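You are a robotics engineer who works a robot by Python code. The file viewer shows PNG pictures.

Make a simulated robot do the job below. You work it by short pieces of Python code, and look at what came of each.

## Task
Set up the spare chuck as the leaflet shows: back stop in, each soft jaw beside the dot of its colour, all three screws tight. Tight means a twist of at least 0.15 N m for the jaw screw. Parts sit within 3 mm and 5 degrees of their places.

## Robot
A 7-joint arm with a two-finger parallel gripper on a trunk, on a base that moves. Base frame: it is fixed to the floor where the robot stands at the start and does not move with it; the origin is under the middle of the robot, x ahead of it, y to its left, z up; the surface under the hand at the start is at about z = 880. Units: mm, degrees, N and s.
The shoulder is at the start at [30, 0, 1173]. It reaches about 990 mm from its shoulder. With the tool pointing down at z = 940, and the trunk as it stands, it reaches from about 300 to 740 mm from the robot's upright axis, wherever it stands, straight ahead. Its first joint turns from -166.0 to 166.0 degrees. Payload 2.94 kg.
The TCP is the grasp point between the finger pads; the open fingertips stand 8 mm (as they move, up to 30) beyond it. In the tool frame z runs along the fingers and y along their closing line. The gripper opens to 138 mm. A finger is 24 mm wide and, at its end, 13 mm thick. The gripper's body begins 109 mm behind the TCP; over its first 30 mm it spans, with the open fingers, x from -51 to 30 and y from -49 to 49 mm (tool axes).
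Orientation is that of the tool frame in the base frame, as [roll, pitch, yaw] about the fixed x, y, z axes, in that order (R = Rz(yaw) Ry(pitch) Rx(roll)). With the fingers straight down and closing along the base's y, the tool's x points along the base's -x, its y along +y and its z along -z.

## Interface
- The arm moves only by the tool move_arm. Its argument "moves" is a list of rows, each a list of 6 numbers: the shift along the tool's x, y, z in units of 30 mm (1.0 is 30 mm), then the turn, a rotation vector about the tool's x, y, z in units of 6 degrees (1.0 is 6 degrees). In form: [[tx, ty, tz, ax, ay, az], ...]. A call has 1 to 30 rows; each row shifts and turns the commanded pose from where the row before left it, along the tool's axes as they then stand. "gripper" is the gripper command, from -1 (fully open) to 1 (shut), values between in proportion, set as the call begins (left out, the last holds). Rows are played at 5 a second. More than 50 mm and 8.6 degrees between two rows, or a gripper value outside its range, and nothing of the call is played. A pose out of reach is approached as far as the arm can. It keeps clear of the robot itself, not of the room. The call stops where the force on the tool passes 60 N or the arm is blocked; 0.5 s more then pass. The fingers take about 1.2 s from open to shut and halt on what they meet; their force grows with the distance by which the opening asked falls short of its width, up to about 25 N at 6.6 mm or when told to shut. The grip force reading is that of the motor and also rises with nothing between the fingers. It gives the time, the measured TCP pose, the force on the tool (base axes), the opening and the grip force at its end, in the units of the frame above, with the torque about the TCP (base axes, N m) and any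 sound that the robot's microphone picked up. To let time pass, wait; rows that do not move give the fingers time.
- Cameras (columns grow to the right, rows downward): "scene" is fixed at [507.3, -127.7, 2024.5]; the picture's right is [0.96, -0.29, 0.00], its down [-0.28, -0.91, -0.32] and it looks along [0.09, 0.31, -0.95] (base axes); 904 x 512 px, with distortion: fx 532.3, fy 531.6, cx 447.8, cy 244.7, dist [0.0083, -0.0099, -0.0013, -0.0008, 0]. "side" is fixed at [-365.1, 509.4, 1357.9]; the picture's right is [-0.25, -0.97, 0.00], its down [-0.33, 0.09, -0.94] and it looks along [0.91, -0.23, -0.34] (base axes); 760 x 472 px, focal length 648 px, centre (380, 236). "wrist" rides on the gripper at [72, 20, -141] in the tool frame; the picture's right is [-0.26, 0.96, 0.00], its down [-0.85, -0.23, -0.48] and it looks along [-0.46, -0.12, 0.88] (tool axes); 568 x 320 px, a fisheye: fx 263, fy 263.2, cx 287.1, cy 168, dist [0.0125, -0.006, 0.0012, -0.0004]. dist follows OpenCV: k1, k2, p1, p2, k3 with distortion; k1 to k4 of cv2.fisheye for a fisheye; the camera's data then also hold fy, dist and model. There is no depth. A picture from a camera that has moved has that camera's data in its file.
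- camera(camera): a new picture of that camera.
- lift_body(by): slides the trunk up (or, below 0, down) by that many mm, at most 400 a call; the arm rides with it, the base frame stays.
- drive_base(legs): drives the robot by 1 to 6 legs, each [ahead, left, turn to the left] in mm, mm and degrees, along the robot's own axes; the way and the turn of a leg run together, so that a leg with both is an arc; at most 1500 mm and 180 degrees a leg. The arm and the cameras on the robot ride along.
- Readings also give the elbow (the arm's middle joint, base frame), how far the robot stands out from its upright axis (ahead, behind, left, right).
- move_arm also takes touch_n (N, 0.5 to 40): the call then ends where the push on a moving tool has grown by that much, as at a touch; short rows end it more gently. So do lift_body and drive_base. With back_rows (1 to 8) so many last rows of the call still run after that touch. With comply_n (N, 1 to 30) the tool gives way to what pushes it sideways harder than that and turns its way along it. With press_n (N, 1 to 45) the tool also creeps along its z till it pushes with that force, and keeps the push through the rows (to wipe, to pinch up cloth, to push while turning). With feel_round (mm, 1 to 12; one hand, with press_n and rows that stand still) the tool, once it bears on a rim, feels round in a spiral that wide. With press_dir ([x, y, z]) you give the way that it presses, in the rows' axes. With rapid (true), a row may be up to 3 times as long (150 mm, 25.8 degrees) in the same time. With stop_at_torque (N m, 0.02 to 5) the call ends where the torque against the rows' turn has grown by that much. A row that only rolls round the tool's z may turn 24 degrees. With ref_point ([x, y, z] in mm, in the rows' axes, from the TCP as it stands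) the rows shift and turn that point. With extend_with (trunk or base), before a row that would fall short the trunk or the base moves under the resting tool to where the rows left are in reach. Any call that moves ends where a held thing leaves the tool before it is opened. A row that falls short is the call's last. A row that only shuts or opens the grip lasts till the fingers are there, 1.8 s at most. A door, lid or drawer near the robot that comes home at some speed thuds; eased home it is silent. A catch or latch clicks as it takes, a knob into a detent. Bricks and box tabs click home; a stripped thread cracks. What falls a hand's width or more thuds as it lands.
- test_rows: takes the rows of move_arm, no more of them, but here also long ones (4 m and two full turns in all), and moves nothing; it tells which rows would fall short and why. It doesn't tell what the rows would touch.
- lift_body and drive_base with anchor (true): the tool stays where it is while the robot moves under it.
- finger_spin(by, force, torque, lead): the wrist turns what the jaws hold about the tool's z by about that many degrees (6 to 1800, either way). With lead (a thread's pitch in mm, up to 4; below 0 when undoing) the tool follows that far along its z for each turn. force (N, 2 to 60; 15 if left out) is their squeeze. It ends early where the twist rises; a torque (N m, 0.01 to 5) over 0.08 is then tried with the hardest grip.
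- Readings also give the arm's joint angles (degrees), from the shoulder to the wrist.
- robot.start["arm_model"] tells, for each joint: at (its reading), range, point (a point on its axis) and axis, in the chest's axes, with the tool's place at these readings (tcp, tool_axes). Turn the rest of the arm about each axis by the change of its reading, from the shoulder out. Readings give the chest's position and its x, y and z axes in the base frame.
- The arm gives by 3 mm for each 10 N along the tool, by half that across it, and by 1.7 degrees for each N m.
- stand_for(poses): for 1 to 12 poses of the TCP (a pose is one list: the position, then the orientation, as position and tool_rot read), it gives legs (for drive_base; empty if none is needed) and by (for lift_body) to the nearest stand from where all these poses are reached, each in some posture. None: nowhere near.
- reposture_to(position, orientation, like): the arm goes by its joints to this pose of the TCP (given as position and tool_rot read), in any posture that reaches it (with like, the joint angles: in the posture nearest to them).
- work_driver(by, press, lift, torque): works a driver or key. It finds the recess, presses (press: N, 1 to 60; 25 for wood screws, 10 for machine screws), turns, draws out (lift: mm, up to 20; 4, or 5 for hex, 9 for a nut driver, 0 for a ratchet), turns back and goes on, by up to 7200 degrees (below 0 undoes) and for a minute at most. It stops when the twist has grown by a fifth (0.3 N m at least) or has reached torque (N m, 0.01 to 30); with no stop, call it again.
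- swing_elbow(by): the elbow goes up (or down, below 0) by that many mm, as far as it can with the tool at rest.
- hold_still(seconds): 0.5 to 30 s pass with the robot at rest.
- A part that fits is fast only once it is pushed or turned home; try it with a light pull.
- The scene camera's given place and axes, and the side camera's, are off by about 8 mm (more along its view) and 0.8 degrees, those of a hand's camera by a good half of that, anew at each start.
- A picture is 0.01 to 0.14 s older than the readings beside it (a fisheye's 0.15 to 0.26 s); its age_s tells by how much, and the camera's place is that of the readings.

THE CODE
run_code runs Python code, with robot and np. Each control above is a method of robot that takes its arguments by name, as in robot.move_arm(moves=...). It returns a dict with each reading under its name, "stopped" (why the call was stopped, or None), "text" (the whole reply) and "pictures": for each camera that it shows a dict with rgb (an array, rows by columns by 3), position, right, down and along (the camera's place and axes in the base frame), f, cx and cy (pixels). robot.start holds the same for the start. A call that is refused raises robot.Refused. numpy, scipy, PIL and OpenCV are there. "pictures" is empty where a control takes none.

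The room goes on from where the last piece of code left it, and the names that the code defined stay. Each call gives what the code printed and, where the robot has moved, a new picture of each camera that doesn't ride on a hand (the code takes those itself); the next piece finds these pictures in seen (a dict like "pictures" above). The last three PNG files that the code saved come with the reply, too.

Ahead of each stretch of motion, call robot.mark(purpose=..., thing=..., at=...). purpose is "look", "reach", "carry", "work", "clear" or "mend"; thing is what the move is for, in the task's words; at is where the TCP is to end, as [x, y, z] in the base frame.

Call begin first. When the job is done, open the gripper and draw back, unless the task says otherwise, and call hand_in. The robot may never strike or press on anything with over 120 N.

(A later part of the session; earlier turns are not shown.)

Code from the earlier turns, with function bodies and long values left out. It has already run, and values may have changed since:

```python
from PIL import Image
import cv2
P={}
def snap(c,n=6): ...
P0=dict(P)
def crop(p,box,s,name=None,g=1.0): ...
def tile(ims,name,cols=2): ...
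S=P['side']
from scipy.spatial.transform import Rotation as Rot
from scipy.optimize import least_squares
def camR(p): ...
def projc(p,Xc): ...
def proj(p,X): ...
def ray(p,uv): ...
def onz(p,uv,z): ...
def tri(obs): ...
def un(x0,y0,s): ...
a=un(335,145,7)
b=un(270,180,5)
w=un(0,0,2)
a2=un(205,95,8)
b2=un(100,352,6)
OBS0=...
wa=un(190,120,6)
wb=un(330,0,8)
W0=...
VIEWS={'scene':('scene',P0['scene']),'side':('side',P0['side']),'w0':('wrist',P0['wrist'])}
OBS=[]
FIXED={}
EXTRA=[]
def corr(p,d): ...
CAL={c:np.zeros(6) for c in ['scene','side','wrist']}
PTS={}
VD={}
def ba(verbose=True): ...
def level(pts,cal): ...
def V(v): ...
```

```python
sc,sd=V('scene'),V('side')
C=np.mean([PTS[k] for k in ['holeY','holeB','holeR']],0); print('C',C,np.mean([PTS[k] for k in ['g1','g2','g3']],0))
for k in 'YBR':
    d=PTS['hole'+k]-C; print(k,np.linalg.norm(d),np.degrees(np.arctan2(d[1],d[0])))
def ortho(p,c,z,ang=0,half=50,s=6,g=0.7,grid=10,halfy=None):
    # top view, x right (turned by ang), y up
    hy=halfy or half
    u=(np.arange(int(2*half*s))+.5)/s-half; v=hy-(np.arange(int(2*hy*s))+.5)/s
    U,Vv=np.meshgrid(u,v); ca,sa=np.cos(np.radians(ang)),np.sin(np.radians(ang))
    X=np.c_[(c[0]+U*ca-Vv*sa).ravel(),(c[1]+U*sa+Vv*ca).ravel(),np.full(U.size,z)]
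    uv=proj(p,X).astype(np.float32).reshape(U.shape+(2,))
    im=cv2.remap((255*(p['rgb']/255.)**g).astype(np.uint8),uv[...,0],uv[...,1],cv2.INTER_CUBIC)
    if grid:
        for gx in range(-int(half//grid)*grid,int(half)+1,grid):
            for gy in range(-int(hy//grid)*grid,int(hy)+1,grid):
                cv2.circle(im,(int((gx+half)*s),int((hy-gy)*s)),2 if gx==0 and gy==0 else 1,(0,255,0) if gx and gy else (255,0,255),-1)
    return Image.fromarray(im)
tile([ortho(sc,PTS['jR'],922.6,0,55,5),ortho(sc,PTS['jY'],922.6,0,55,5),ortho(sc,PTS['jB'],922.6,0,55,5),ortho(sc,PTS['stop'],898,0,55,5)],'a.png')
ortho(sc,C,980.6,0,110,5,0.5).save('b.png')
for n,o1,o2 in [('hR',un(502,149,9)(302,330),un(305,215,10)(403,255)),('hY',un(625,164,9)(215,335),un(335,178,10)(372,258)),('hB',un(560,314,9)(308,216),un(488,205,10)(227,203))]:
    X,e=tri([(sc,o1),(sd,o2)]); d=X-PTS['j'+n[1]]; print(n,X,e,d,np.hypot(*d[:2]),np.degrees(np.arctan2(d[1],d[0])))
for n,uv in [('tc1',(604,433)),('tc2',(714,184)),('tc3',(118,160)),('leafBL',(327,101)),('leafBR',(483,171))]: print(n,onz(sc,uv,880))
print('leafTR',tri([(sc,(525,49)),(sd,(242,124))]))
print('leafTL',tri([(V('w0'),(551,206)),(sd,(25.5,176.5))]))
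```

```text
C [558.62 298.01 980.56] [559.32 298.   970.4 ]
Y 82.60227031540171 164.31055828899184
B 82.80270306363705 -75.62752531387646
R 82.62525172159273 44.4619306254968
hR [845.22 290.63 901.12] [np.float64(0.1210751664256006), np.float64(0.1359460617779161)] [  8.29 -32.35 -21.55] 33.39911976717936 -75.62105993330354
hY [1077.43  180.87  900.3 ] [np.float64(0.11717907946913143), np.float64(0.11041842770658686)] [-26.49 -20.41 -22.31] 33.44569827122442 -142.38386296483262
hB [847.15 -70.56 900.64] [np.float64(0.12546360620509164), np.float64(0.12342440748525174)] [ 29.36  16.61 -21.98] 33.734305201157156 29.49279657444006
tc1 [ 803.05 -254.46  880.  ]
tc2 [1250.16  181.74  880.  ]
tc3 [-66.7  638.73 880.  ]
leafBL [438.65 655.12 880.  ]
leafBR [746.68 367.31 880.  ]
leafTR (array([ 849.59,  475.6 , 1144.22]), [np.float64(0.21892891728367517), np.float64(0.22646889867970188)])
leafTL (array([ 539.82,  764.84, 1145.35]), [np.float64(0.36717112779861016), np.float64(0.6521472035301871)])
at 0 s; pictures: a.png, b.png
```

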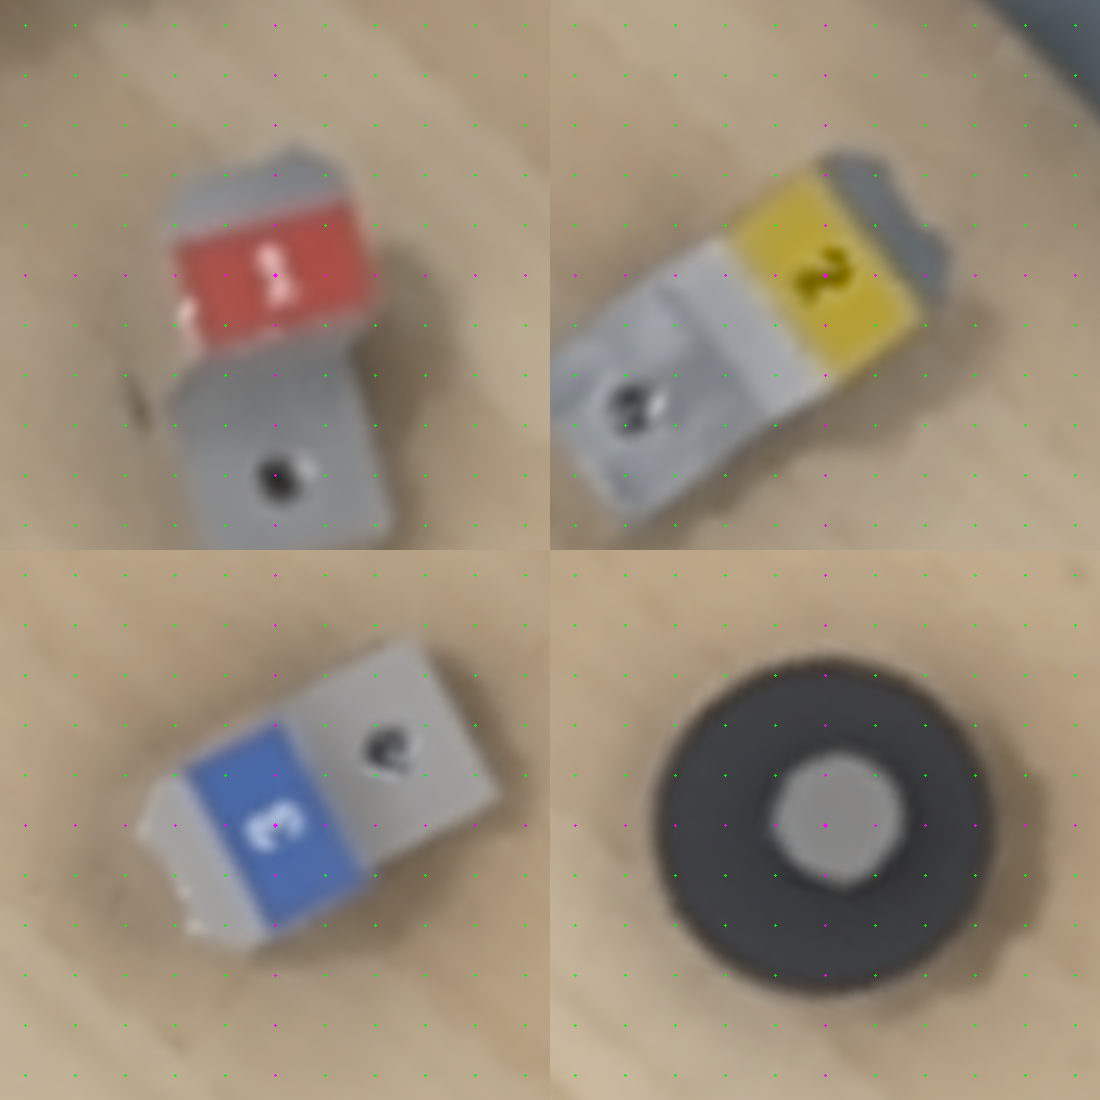

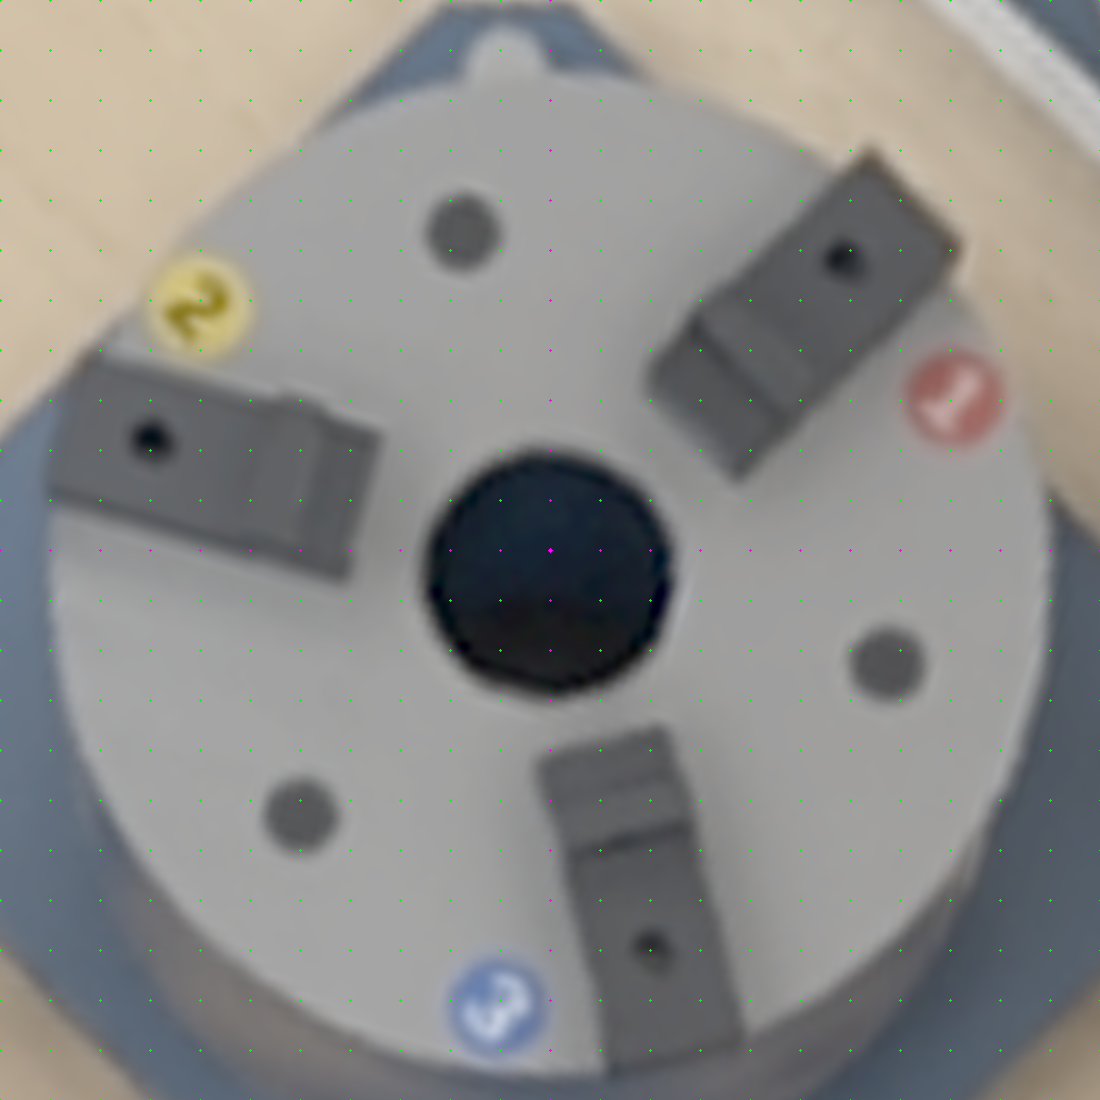

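```python
def Rdown(xdir,tilt=0):
    # tool z down, tool x pointing at heading xdir (camera side); tilt>0 leans the hand toward its +x side
    a=np.radians(xdir); x=np.array([np.cos(a),np.sin(a),0]); z=np.array([0,0,-1.]); y=np.cross(z,x)
    return np.c_[x,y,z]@Rot.from_euler('y',-tilt,degrees=True).as_matrix()
def eul(R): return Rot.from_matrix(R).as_euler('xyz',degrees=True)
def pose(p,R): return [float(v) for v in list(p)+list(eul(R))]
print(Rdown(0,20))
T={'stop':pose([705,-1,910],Rdown(180)),'B':pose([818,-87,910],Rdown(209.5)),'R':pose([837,323,910],Rdown(-75.6)),'Y':pose([1104,201,910],Rdown(-142.4)),
'C':pose([559,298,1000],Rdown(180)),'s1':pose([326,622,912],Rdown(224))}
for ks in (['stop','C'],['B','C'],['R','C'],['Y'],['Y','C'],['stop','B','R','C'],['stop','B','R','C','s1'],['stop','B','R','Y','C'],list(T)):
    print(ks,robot.stand_for(poses=[T[k] for k in ks])['text'])
print('torso corner',tri([(sc,(190,324)),(sd,(629,375))]),tri([(sc,(208,331)),(sd,(629,375))]))
crop(P0['scene'],(0,180,640,512),2,'a.png',0.7)
crop(P0['side'],(400,200,760,472),3,'b.png',0.7)
crop(P0['wrist'],(0,0,300,160),4,'c.png',0.7)
```

```text
[[ 0.94  0.   -0.34]
 [ 0.   -1.    0.  ]
 [-0.34  0.   -0.94]]
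['stop', 'C'] legs: [[150.0, 0.0, 0.0]]
by: 0.0
['B', 'C'] legs: [[225.0, 0.0, 0.0]]
by: 0.0
['R', 'C'] legs: [[300.0, -75.0, 0.0]]
by: 0.0
['Y'] legs: None
by: None
['Y', 'C'] legs: None
by: None
['stop', 'B', 'R', 'C'] legs: [[300.0, -75.0, 0.0]]
by: 0.0
['stop', 'B', 'R', 'C', 's1'] legs: [[225.0, 0.0, 0.0]]
by: 0.0
['stop', 'B', 'R', 'Y', 'C'] legs: None
by: None
['stop', 'B', 'R', 'Y', 'C', 's1'] legs: None
by: None
torso corner (array([  97.21,  161.13, 1022.97]), [np.float64(0.6059745524071729), np.float64(1.2273297009825774)]) (array([ 120.59,  143.14, 1005.88]), [np.float64(0.6212292535131103), np.float64(1.2144377823889319)])
at 0 s; pictures: scene, side, a.png, b.png, c.png
```

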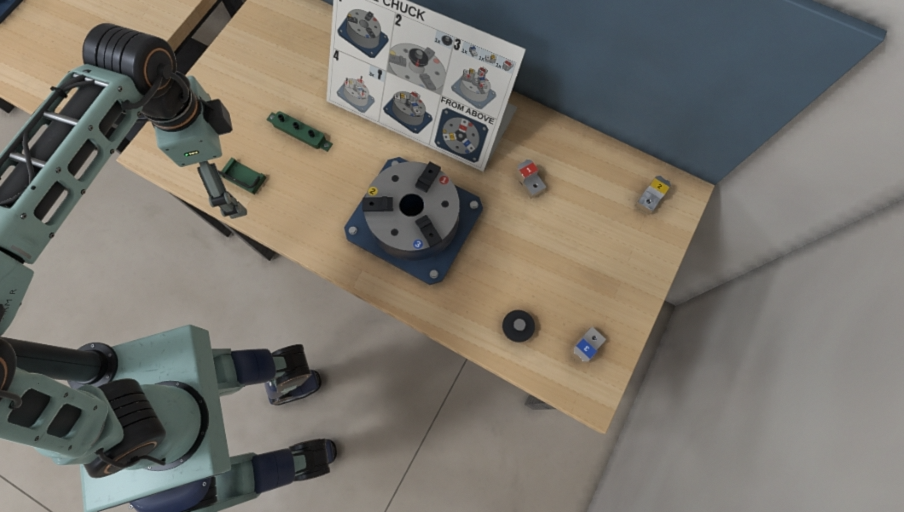

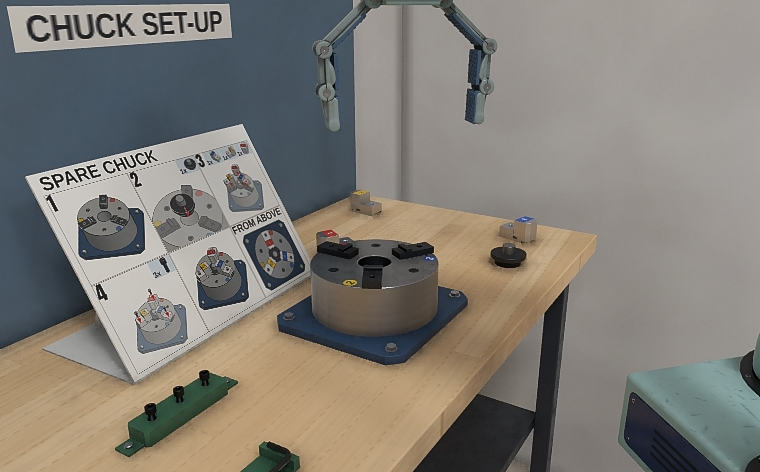

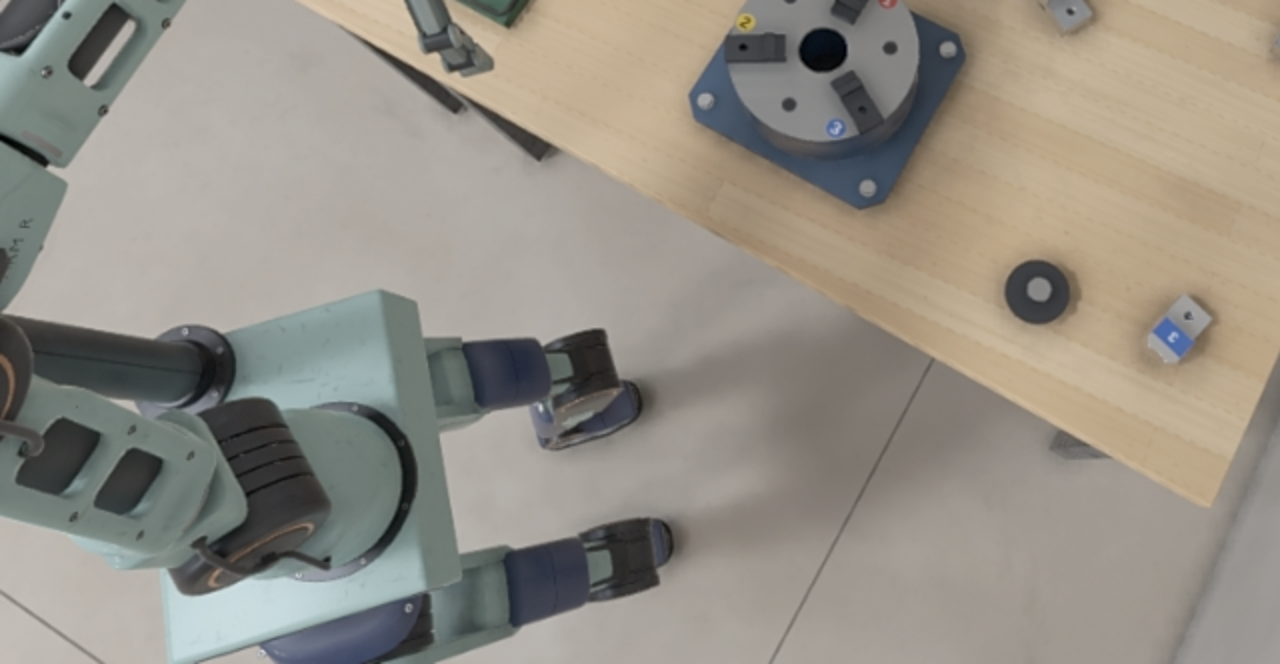

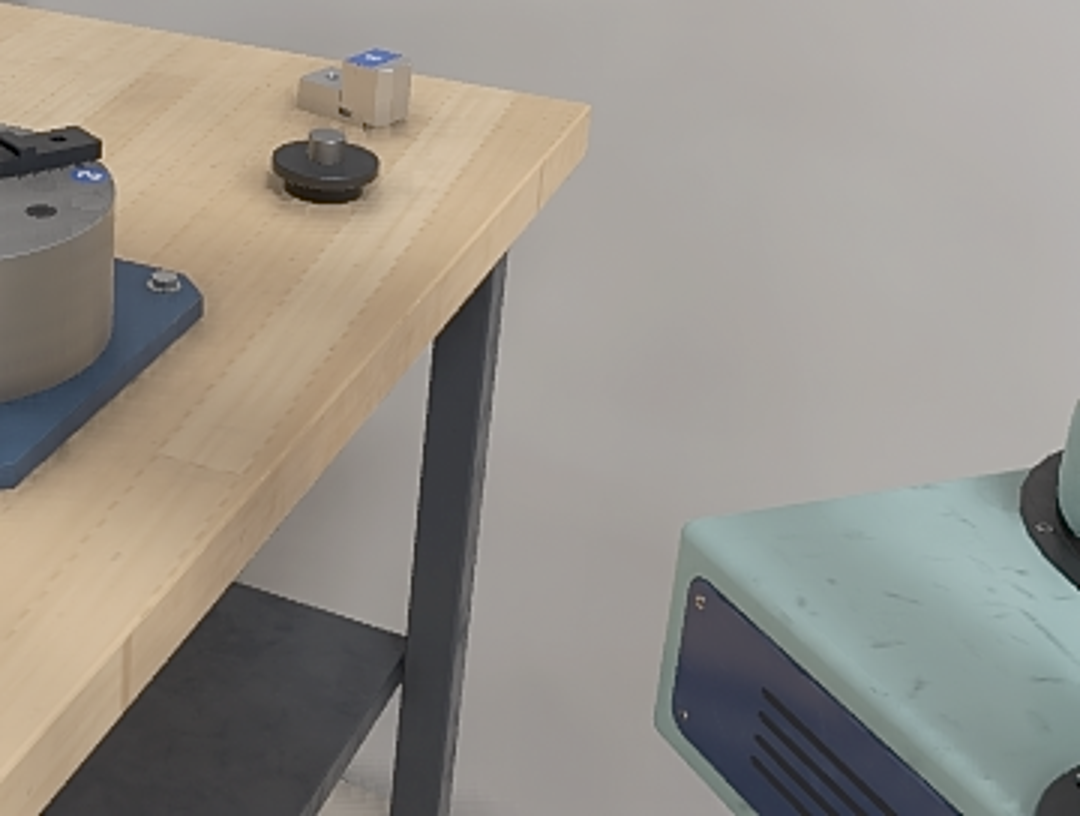

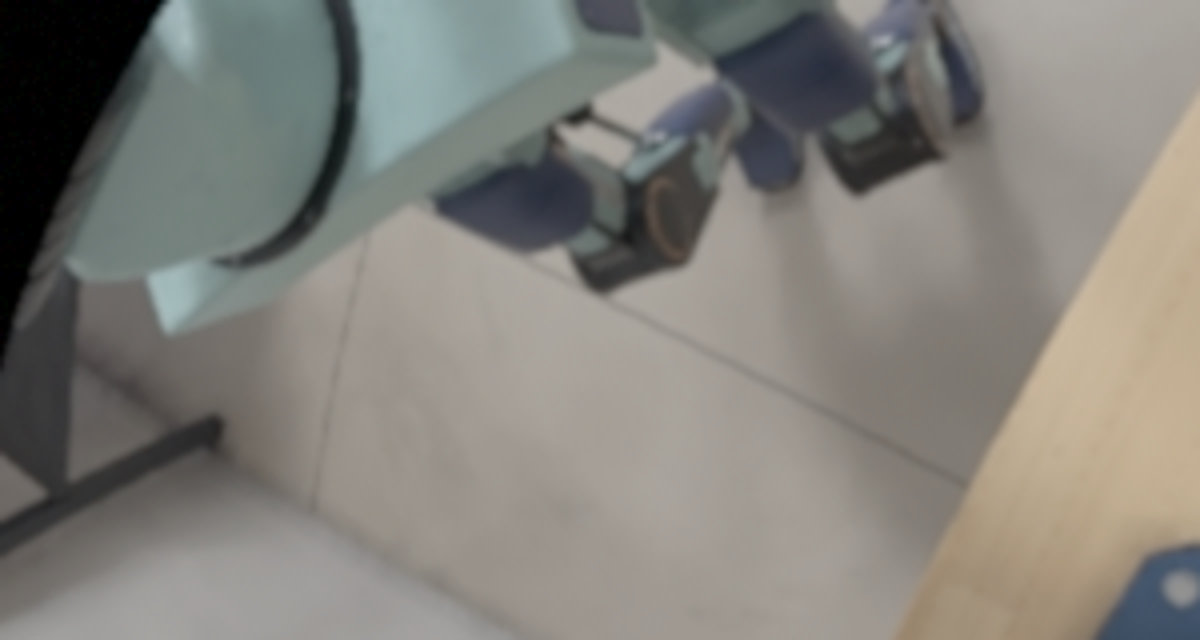

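```python
e=np.array([803.05+66.7,-254.46-638.73,0]); tt=e/np.linalg.norm(e); nn=np.array([-tt[1],tt[0],0]); print(tt,nn,np.degrees(np.arctan2(nn[1],nn[0])))
def nt(X): return np.array([X@nn,X@tt,X[2]])
w0=V('w0'); ua=un(0,180,2); ub=un(400,200,3); uc=un(0,0,4)
print('edge',nt(np.array([803.05,-254.46,880])))
print('Lknee',tri([(sc,ua(612,360)),(w0,uc(900,175))]))
print('Rknee',tri([(sc,ua(655,555)),(w0,uc(640,280))]))
print('Ltoe',onz(sc,ua(643,398),20),'Rtoe',onz(sc,ua(673,540),20))
print('leg foot R',nt(onz(sc,ua(1052,452),0)),nt(onz(sc,ua(1060,432),0)),'L',nt(onz(sc,ua(541,160),0)),nt(onz(sc,ua(555,148),0)))
def onn(p,uv,n):
    d=ray(p,uv); return p['position']+d*(n-p['position']@nn)/(d@nn)
for n in (440,460,480,500):
    print(n,'leg',nt(onn(sd,ub(497,262),n)),nt(onn(sd,ub(447,810),n)),'shelf',nt(onn(sd,ub(400,668),n)),nt(onn(sd,ub(318,812),n)))
print('under',nt(onn(sd,ub(588,148),398)),nt(onn(sd,ub(590,105),398)))
print('wall',nt(onz(sc,(672,305),0)),nt(onz(sc,(590,505),0)),'stand',nt(onz(w0,uc(220,430),0)),onz(w0,uc(220,430),0),onz(w0,uc(50,510),0))
AM=robot.start['arm_model']
def fk(q):
    R=np.eye(3); t=np.zeros(3); pts=[]
    for i in range(7):
        p=np.array(AM['point'][i]); ax=np.array(AM['axis'][i]); ax=ax/np.linalg.norm(ax)
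        pts.append(R@p+t)
        Ri=Rot.from_rotvec(ax*np.radians(q[i]-AM['at'][i])).as_matrix()
        t=t+R@(p-Ri@p); R=R@Ri
    return R@np.array(AM['tcp'])+t, R@np.array(AM['tool_axes']).T, pts
LO,HI=np.array(AM['range']).T
def ik(p,R,stand,q0,cz=1172.4):
    Rb=Rot.from_euler('z',stand[2],degrees=True).as_matrix(); pl=Rb.T@(np.array(p)-[stand[0],stand[1],cz]); Rl=Rb.T@R
    q0=np.clip(q0,LO+.1,HI-.1)
    def r(q):
        a,b,_=fk(q); return np.r_[a-pl,300*Rot.from_matrix(b@Rl.T).as_rotvec(),0.01*(q-q0),0.02*q[2]]
    s=least_squares(r,q0,bounds=(LO,HI)); return s.x,np.linalg.norm(s.fun[:6])
```

```text
[ 0.7  -0.72  0.  ] [0.72 0.7  0.  ] 44.23824183487987
edge [397.82 742.55 880.  ]
Lknee (array([160.82, 133.47, 442.9 ]), [np.float64(0.17402972511290096), np.float64(0.1307269626072919)])
Rknee (array([ 161.94, -142.26,  439.38]), [np.float64(0.2690639421475198), np.float64(0.17061167571562394)])
Ltoe [105.52 120.92  20.  ] Rtoe [ 103.4  -131.12   20.  ]
leg foot R [439.32 682.15   0.  ] [477.69 679.22   0.  ] L [ 443.41 -443.18    0.  ] [ 477.19 -433.29    0.  ]
440 leg [440.   685.96 765.28] [440.   702.34 265.  ] shelf [440.   535.23 508.13] [440.   381.85 492.31]
460 leg [460.   762.65 730.47] [460.   779.99 200.81] shelf [460.   603.08 458.21] [460.   440.68 441.47]
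480 leg [480.   839.35 695.65] [480.   857.65 136.62] shelf [480.   670.92 408.3 ] [480.   499.52 390.63]
500 leg [500.   916.04 660.83] [500.   935.3   72.42] shelf [500.   738.76 358.38] [500.   558.35 339.78]
under [398.   743.23 843.44] [398.   733.82 879.58]
wall [1043.33 1007.27    0.  ] [ 253.58 1023.11    0.  ] stand [-914.06  956.68    0.  ] [   12.55 -1323.1      0.  ] [  -89.58 -2045.44     0.  ]
at 0 s; pictures: none, as the robot has not moved
```

```python
st=190*nn+300*tt; stand=[st[0],st[1],44.2]; print(stand)
q0=np.array([0,30,0,90,0,60,0.])
for n,p,R in [('stop',[705,-1,910],Rdown(200)),('Cst',[559,298,990],Rdown(230)),('B',[823,-84,910],Rdown(209.5)),('Bp',[572,245,1008],Rdown(104.4)),('R',[838,318,910],Rdown(104.4)),('Rp',[598,337,1008],Rdown(224.4)),
  ('Y',[1099,198,910],Rdown(217.6,20)),('Yup',[1099,198,1000],Rdown(217.6,20)),('Yp',[506,313,1008],Rdown(164.4,20)),('s1',[326,622,912],Rdown(314.2)),('s1u',[326,622,1000],Rdown(314.2)),('s3',[385,562,912],Rdown(314.2))]:
    print(n,*ik(p,R,stand,q0))
from scipy.interpolate import PchipInterpolator
from scipy.spatial.transform import Slerp
LAST=[robot.start]
def cur():
    r=LAST[0]; return np.array(r['position'],float),Rot.from_euler('xyz',r['tool_rot'],degrees=True).as_matrix()
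def rows_from(poses,p,R):
    rows=[]
    for p2,R2 in poses:
        rows.append([float(v) for v in np.r_[R.T@(p2-p)/30,np.degrees(Rot.from_matrix(R.T@R2).as_rotvec())/6]]); p,R=p2,R2
    return rows
def plan(wps,v=42,w=7.5,blend=35,minrows=2):
    p,R=cur(); ps=[p]; Rs=[R]
    for a,b in wps: ps.append(np.array(a,float)); Rs.append(Rs[-1] if b is None else b)
    d=[max(np.linalg.norm(ps[i+1]-ps[i])/v,np.degrees(Rot.from_matrix(Rs[i].T@Rs[i+1]).magnitude())/w,1e-3) for i in range(len(wps))]
    s=np.r_[0,np.cumsum(d)]; L=s[-1]; sl=Slerp(s,Rot.from_matrix(Rs)); ps=np.array(ps)
    n=max(minrows,int(np.ceil(L+1.0)))
    wt=np.ones(n); 
    if n>2: wt[0]=wt[-1]=.5
    u=np.cumsum(wt)/wt.sum()*L; out=[]
    for x in u:
        x=min(x,L); h=min(blend/v,x,L-x); xs=np.linspace(x-h,x+h,15)
        out.append((np.array([np.interp(xs,s,ps[:,k]).mean() for k in range(3)]),sl(x).as_matrix()))
    return rows_from(out,p,R)
def show(r):
    if 'position' in r: LAST[0]=r
    print('\n'.join(l for l in r['text'].split('\n') if not l.startswith(('elbow','trunk','stands','chest axes','robot x'))).replace('\n',' | '))
    return r
def gw(mm): return float(np.clip(1-2*mm/138,-1,1))
def go(wps,grip=None,v=42,w=7.5,blend=35,minrows=2,**kw):
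    rows=plan(wps,v,w,blend,minrows)
    if grip is not None: kw['gripper']=grip
    while rows:
        r=show(robot.move_arm(moves=rows[:30],**kw)); rows=rows[30:]
        if r['stopped']: break
    return r
def wsnap(name,n=5):
    p=snap('wrist',n); p['tcp'],p['R']=cur(); VIEWS[name]=('wrist',p); return p
```

```text
[np.float64(345.4176082973597), np.float64(-82.38128354263358), 44.2]
stop [ 31.38  23.24  -2.95 133.45   2.94  23.38 -12.59] 0.0027251268207345125
Cst [-16.22  19.08   1.67 119.42  -0.82  41.51  12.62] 0.0016306914421736613
B [ 45.72  34.14  -1.61 111.41   1.6   34.49 -33.67] 0.002613101499366473
Bp [-16.32  12.17  -4.72 125.86   1.49  42.03 130.41] 0.0061179200960167915
R [ -0.98  52.63 -10.59  75.    10.49  53.32 108.  ] 0.003450431152275612
Rp [-14.91  23.86   0.95 107.95  -0.51  48.21  15.92] 0.0012238332442274322
Y [ 27.67  70.3    1.67  41.12   7.04  50.04 -24.41] 0.004927606722448478
Yup [ 27.47  64.44   1.18  37.88   6.8   59.07 -23.08] 0.0061876913844046335
Yp [-41.02  18.3   -2.6  120.32 -26.15  47.51 117.18] 0.006140146494812762
s1 [-47.37  67.62   5.07  43.57  -5.02  68.97 -38.89] 0.00581928132738145
s1u [-47.67  62.44   4.62  39.21  -4.18  78.46 -39.34] 0.00730380835427053
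s3 [-39.98  55.15   7.44  69.05  -7.34  56.26 -41.66] 0.0018153905439703174
at 0 s; pictures: none, as the robot has not moved
```

```python
robot.mark(purpose='reach',thing='back stop',at=[322,352,1244])
r=robot.drive_base(legs=[[296.6,-211.2,44.2]]); print(r['text']); LAST[0]=r
p=wsnap('w1'); crop(p,(0,0,568,320),2,'a.png',0.8)
```

```text
time_s: 2.7
position: [329.6, 349.5, 1243.0]
tool_rot: [-180.0, -0.1, -136.2]
ft_force: [-0.3, -0.4, 1.4]
ft_torque: [0.01, 0.03, 0.02]
gripper_width: 138.0
finger_force: 0.2
joint angles: [-20.2, 5.6, 34.8, 93.3, -3.2, 82.1, 55.3]
elbow: [379.6, 1.9, 1526.8]
trunk travel left (down, up): [-393.0, 61.0]
robot x, y, heading: [350.6, -84.4, 43.9]
stands out: [335.0, 283.0, 421.0, 283.0]
chest position: [350.4, -84.4, 1173.9]
chest axes: [[0.7211, 0.6928, -0.0001], [-0.6928, 0.7211, 0.0002], [0.0002, -0.0001, 1.0]]
at 3 s; pictures: scene, side, a.png
```

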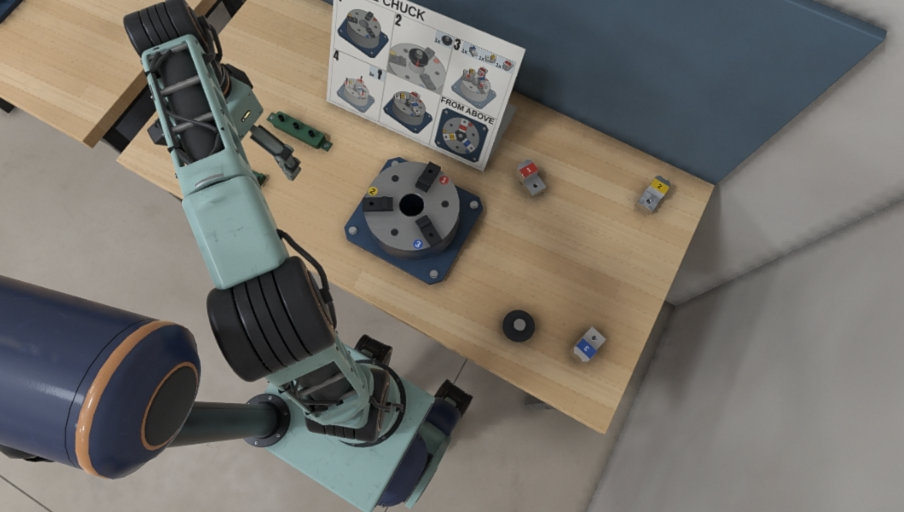

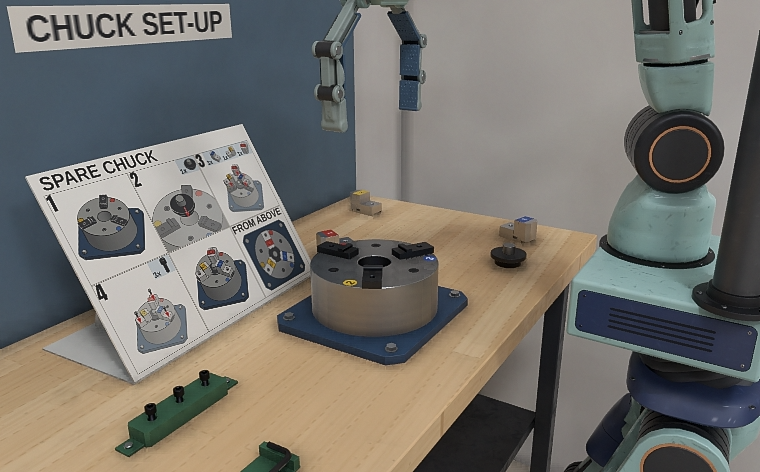

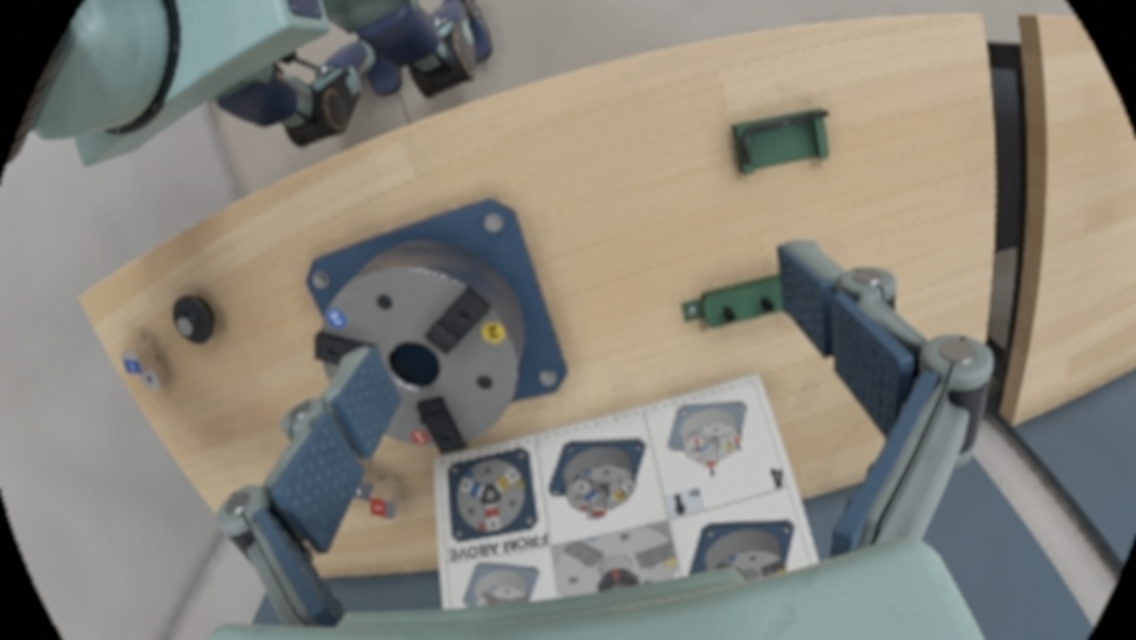

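```python
from scipy import ndimage as ndi
def samp(p,X):
    uv=proj(p,X); im=p['rgb'].astype(float)
    return np.stack([ndi.map_coordinates(im[...,k],[uv[:,1],uv[:,0]],order=1,mode='nearest') for k in range(3)],1)
def blob(p,X,rad,kind='dark',search=6,s=3):
    half=rad*1.6+search+2
    im=np.array(ortho(p,X,X[2],0,half,s,1.0,0)).astype(float)
    if kind=='dark': f=-im.mean(2)
    elif kind=='bright': f=im.mean(2)
    elif kind=='Y': f=(im[...,0]+im[...,1])/2-im[...,2]
    elif kind=='B': f=im[...,2]-im[...,0]
    elif kind=='R': f=im[...,0]-im[...,1]
    n=int(rad*1.45*s)+1; yy,xx=np.mgrid[-n:n+1,-n:n+1]; rr=np.hypot(xx,yy)/s/rad
    k1=((rr<1)&(rr>(0.65 if kind in 'YBR' else 0)-1e-6)).astype(float); k2=((rr>=1)&(rr<1.35)).astype(float)
    c=cv2.filter2D(f,-1,k1/k1.sum()-k2/k2.sum()); c=ndi.gaussian_filter(c,1)
    N=c.shape[0]; g=(np.arange(N)+.5)/s-half; m=np.hypot(g[None],g[:,None])<search
    i,j=np.unravel_index(np.argmax(np.where(m,c,-1e9)),c.shape)
    di=(c[i-1,j]-c[i+1,j])/(2*(c[i-1,j]-2*c[i,j]+c[i+1,j])); dj=(c[i,j-1]-c[i,j+1])/(2*(c[i,j-1]-2*c[i,j]+c[i,j+1]))
    Y=np.array([X[0]+g[j]+dj/s,X[1]-g[i]-di/s,X[2]]); return Y,c[i,j]
FE={'g1':(7.5,'dark'),'g2':(7.5,'dark'),'g3':(7.5,'dark'),'dotY':(10,'Y'),'dotB':(10,'B'),'dotR':(10,'R'),'holeY':(4,'dark'),'holeB':(4,'dark'),'holeR':(4,'dark'),'stop':(12.5,'bright'),'rivL':(4,'bright'),'rivR':(4,'bright')}
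def auto(v,names,sig=0.3,search=6):
    global OBS
    p=V(v)
    for n in names:
        Y,c=blob(p,PTS[n],*FE[n],search=search); uv=proj(p,Y)[0]
        print(v,n,(Y-PTS[n])[:2],'score %.0f'%c,uv)
        OBS=[o for o in OBS if not(o[0]==v and o[1]==n)]+[(v,n,uv,sig*(2 if n[:4]=='hole' or n[:3]=='riv' else 1))]
def overlay(v,name,s=2,extra=None,box=None,g=0.75,pts=True):
    p=V(v) if isinstance(v,str) else v
    box=box or (0,0,p['rgb'].shape[1],p['rgb'].shape[0])
    im=np.array(crop(p,box,s,g=g))
    f=lambda uv:(int(round((uv[0]+.5-box[0])*s)),int(round((uv[1]+.5-box[1])*s)))
    if pts:
        for n,X in PTS.items(): cv2.circle(im,f(proj(p,X)[0]),2,(0,255,0),-1)
    for L in (extra or []):
        uv=proj(p,np.array(L))
        for u in uv: cv2.circle(im,f(u),1,(255,0,255),-1)
    im=Image.fromarray(im)
    if name: im.save(name)
    return im
PTS['dotR']=onz(V('scene'),a(762,245),970.4)
for v in ['scene','w0']: auto(v,['g1','g2','g3','dotY','dotB','stop'],0.2)
auto('scene',['dotR'],0.2); auto('side',['g1','g2','g3','dotY','dotB'],0.2)
auto('w1',['g1','g2','dotY','dotB','dotR','holeY','holeR','stop','rivR'],0.25,9)
ba()
overlay('w1','a.png')
```

```text
scene g1 [-0.37 -0.16] score 50 [394.71 177.98]
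scene g2 [ 0.03 -0.19] score 50 [394.09 231.85]
scene g3 [0.07 0.07] score 49 [444.65 203.57]
scene dotY [ 0.02 -0.45] score 37 [372.43 190.77]
scene dotB [-0.37 -0.82] score 31 [417.55 243.66]
scene stop [-0.17 -0.44] score 61 [519.17 324.2 ]
w0 g1 [0.62 0.08] score 32 [339.25 208.73]
w0 g2 [0.76 0.18] score 34 [278.37 208.86]
w0 g3 [ 0.71 -0.04] score 30 [306.33 246.52]
w0 dotY [ 0.67 -0.02] score 36 [327.22 189.  ]
w0 dotB [ 0.2  -0.61] score 27 [265.86 227.11]
w0 stop [-4.97  3.2 ] score 25 [213.84 265.8 ]
scene dotR [ 0.28 -0.67] score 22 [443.57 179.74]
side g1 [-0.91 -0.15] score 30 [333.14 269.42]
side g2 [-0.53  0.15] score 41 [413.2  269.89]
side g3 [-1.16  0.58] score 45 [375.4  244.94]
side dotY [-0.03 -0.28] score 47 [349.64 282.1 ]
side dotB [-1.05 -0.79] score 32 [429.64 257.91]
w1 g1 [ 2.54 -0.85] score 34 [241.84 190.79]
w1 g2 [ 2.07 -0.17] score 36 [191.77 150.59]
w1 dotY [ 2.55 -0.77] score 39 [246.09 165.84]
w1 dotB [ 1.9  -1.05] score 31 [167.61 158.91]
w1 dotR [ 2.78 -1.22] score 18 [209.43 218.24]
w1 holeY [ 2.54 -0.73] score 6 [231.5  156.86]
w1 holeR [ 2.72 -0.42] score 3 [222.31 218.53]
w1 stop [-1.3   2.13] score 33 [ 92.24 162.56]
w1 rivR [ 1.31 -1.  ] score 21 [345.83 154.24]
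scene rms 0.14 []
side rms 0.22 [('stop', [0.1, 1.1])]
w0 rms 0.24 [('rivL', [0.6, 0.1]), ('stop', [0.0, 0.5])]
w1 rms 0.15 []
scene [ 8.47  1.99  8.28 -1.11 -0.13 -0.27] +- [4.21 3.33 5.88 0.17 0.18 0.21]
side [-7.02 -0.79  3.09 -0.   -0.6   0.18] +- [2.89 2.97 4.34 0.11 0.21 0.11]
wrist [ 1.49 -0.94 -4.72  0.03 -0.18 -0.05] +- [1.35 1.54 2.63 0.14 0.15 0.19]
dotB [551.56 210.9  969.39] +- [2.34 1.95 3.86]
dotR [643.8  333.75 970.1 ] +- [2.82 1.97 4.03]
dotY [491.42 352.83 969.4 ] +- [1.94 1.54 3.85]
g1 [544.77 367.88 969.4 ] +- [2.23 1.67 3.86]
g2 [511.74 250.01 969.35] +- [2.1  1.74 3.85]
g3 [630.54 280.52 969.36] +- [2.74 1.97 3.87]
holeB [582.12 219.07 979.76] +- [2.53 2.01 3.83]
holeR [620.64 357.48 979.77] +- [2.68 1.89 3.83]
holeY [481.75 321.83 979.67] +- [1.93 1.55 3.82]
jB [821.01 -86.35 921.99] +- [4.37 3.92 4.4 ]
jR [840.21 324.5  922.05] +- [4.14 2.61 4.4 ]
jY [1107.5   202.62  921.99] +- [6.04 3.66 4.42]
rivL [302.55 649.73 883.16] +- [1.67 2.35 4.3 ]
rivR [411.11 537.9  883.29] +- [1.8  1.88 4.3 ]
s1 [328.41 624.43 914.19] +- [1.8  2.27 4.16]
s2 [358.03 594.13 914.18] +- [1.82 2.13 4.16]
s3 [387.5  563.85 914.18] +- [1.88 2.02 4.16]
stop [708.09  -0.19 911.6 ] +- [3.52 3.24 4.33]
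at 3 s; pictures: a.png
```

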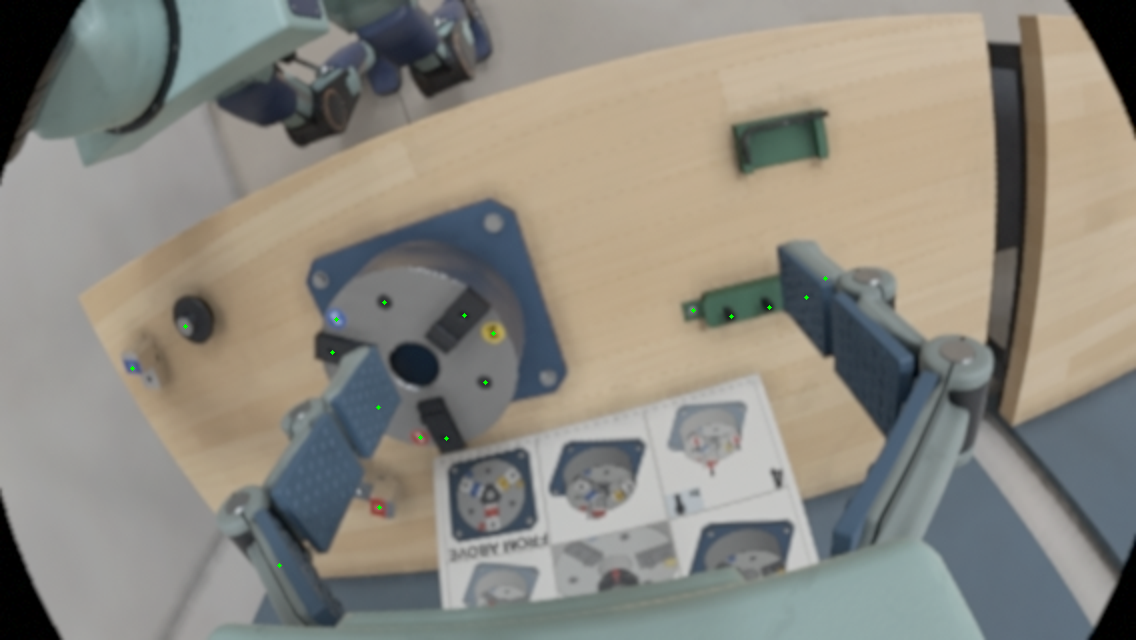

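```python
OBS=[o for o in OBS if not(o[1]=='stop' and o[0] in('w0','w1'))]+[('w0','stop',W0['stop'],0.6)]
robot.mark(purpose='reach',thing='back stop',at=[708,0,931])
wps=[([600,190,1120],Rdown(212)),([708,0,985],Rdown(205))]
print(robot.test_rows(moves=plan(wps,blend=150))['text'])
r=go(wps,grip=gw(50),blend=150)
p=wsnap('w2'); overlay('w2','a.png')
S2=corr(snap('side'),CAL['side']); crop(S2,(440,120,580,280),7,'b.png',0.7)
```

```text
every row is in reach
time_s: 7.6 | position: [706.4, 1.1, 986.4] | tool_rot: [179.7, 0.1, -154.9] | ft_force: [0.0, -0.5, 0.8] | ft_torque: [0.02, -0.01, -0.02] | gripper_width: 50.0 | finger_force: 0.1 | joint angles: [101.6, 46.5, 85.9, 132.3, -56.7, 59.7, 38.6] | joints allow a turn about the tool's z of: [170.0, -220.0] | chest position: [351.0, -83.8, 1173.1]
at 8 s; pictures: scene, side, a.png, b.png
```

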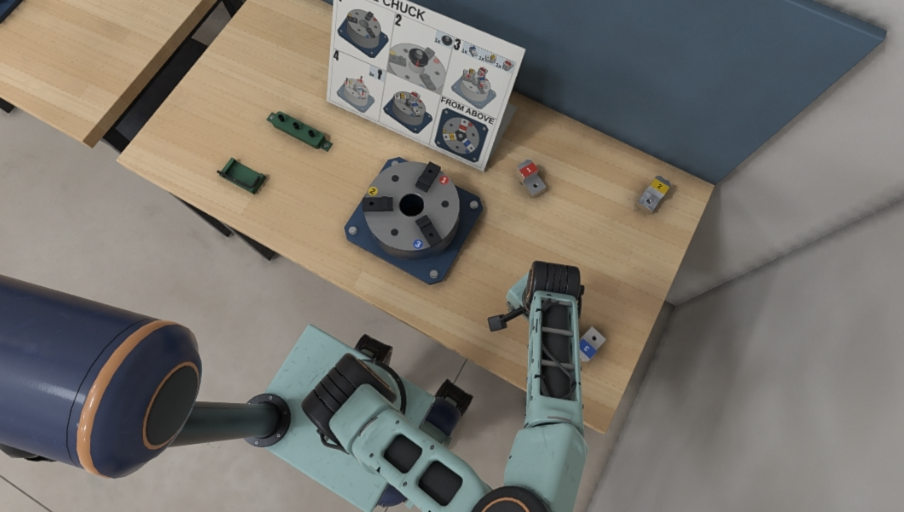

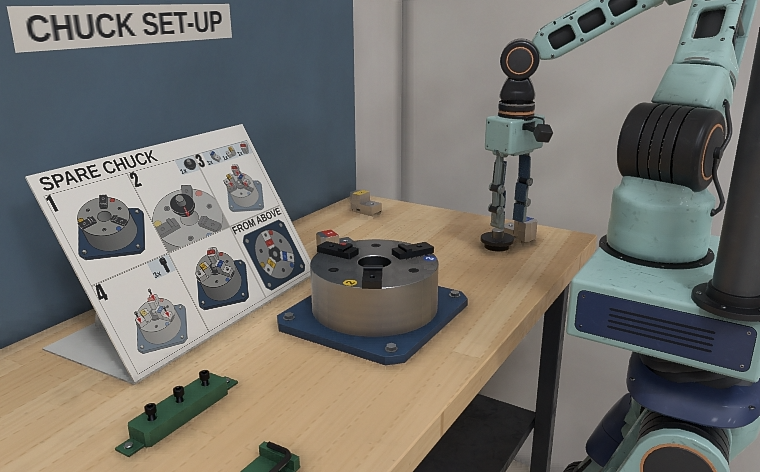

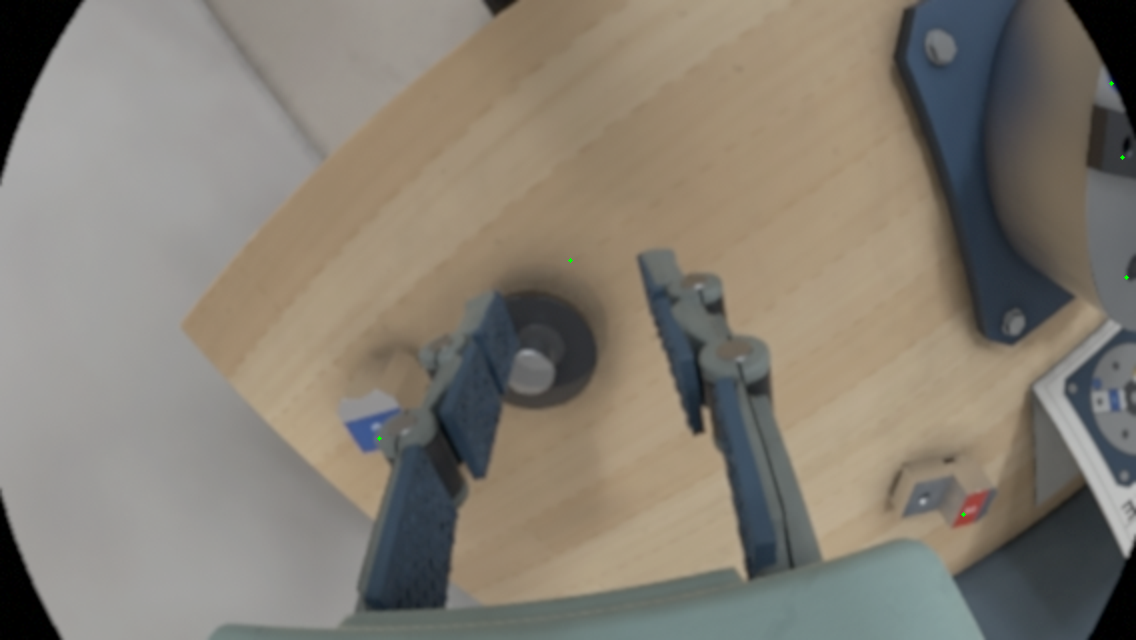

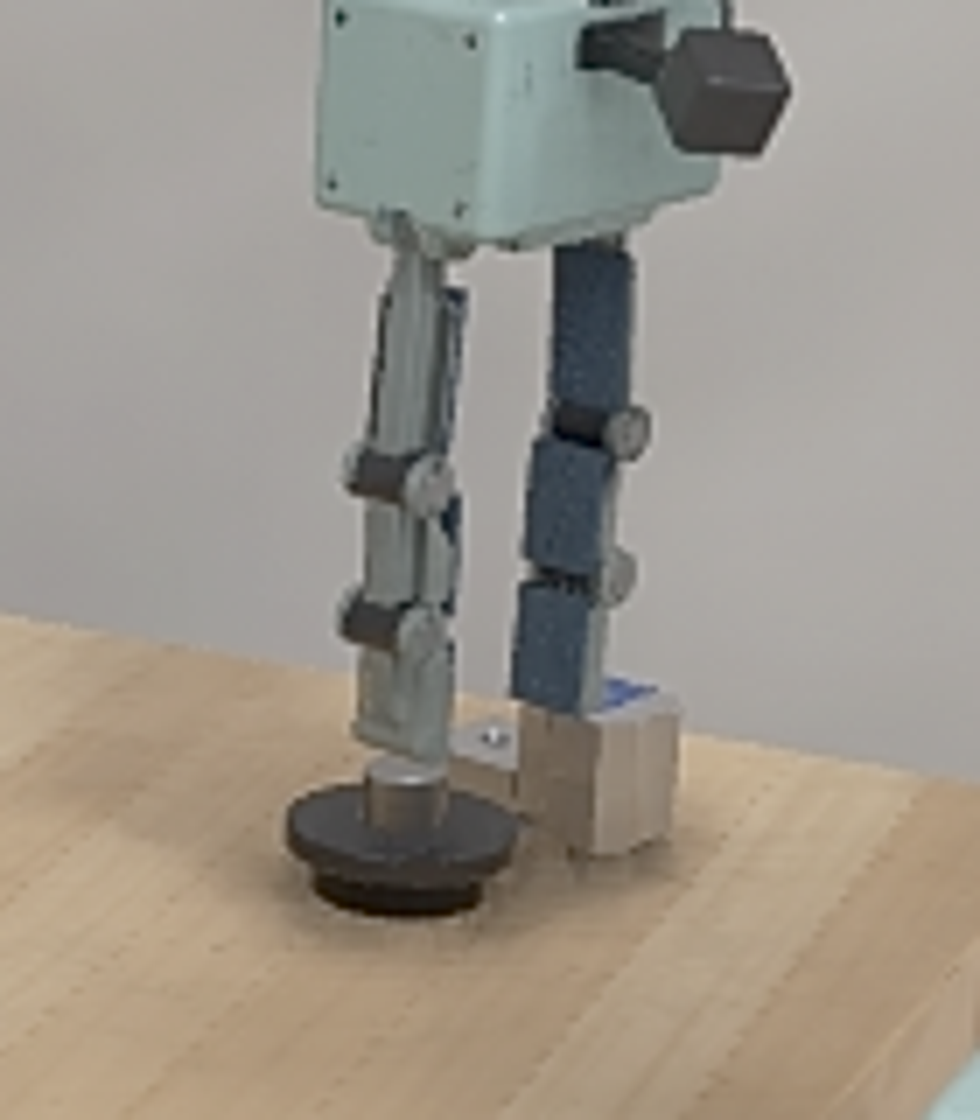

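```python
u=un(440,120,7)
print(tri([(S2,u(405,772)),(V('w2'),w(532,371))]))
p3=snap('wrist'); print(np.abs(p3['rgb'].astype(float)-p['rgb']).max())
print(r['text'])
crop(V('w2'),(160,110,400,240),5,'a.png',0.7)
crop(V('w2'),(420,0,568,280),4,'b.png',0.7)
```

```text
(array([765.29,  -5.52, 921.86]), [np.float64(2.1613891054561445), np.float64(4.463109945901836)])
20.0
time_s: 7.6
position: [706.4, 1.1, 986.4]
tool_rot: [179.7, 0.1, -154.9]
ft_force: [0.0, -0.5, 0.8]
ft_torque: [0.02, -0.01, -0.02]
gripper_width: 50.0
finger_force: 0.1
joint angles: [101.6, 46.5, 85.9, 132.3, -56.7, 59.7, 38.6]
elbow: [540.9, -272.2, 1417.3]
joints allow a turn about the tool's z of: [170.0, -220.0]
trunk travel left (down, up): [-393.0, 61.0]
robot x, y, heading: [351.1, -84.4, 43.9]
stands out: [368.0, 283.0, 283.0, 338.0]
chest position: [351.0, -83.8, 1173.1]
chest axes: [[0.7209, 0.6931, 0.0], [-0.6931, 0.7209, 0.0001], [0.0, -0.0001, 1.0]]
at 8 s; pictures: a.png, b.png
```

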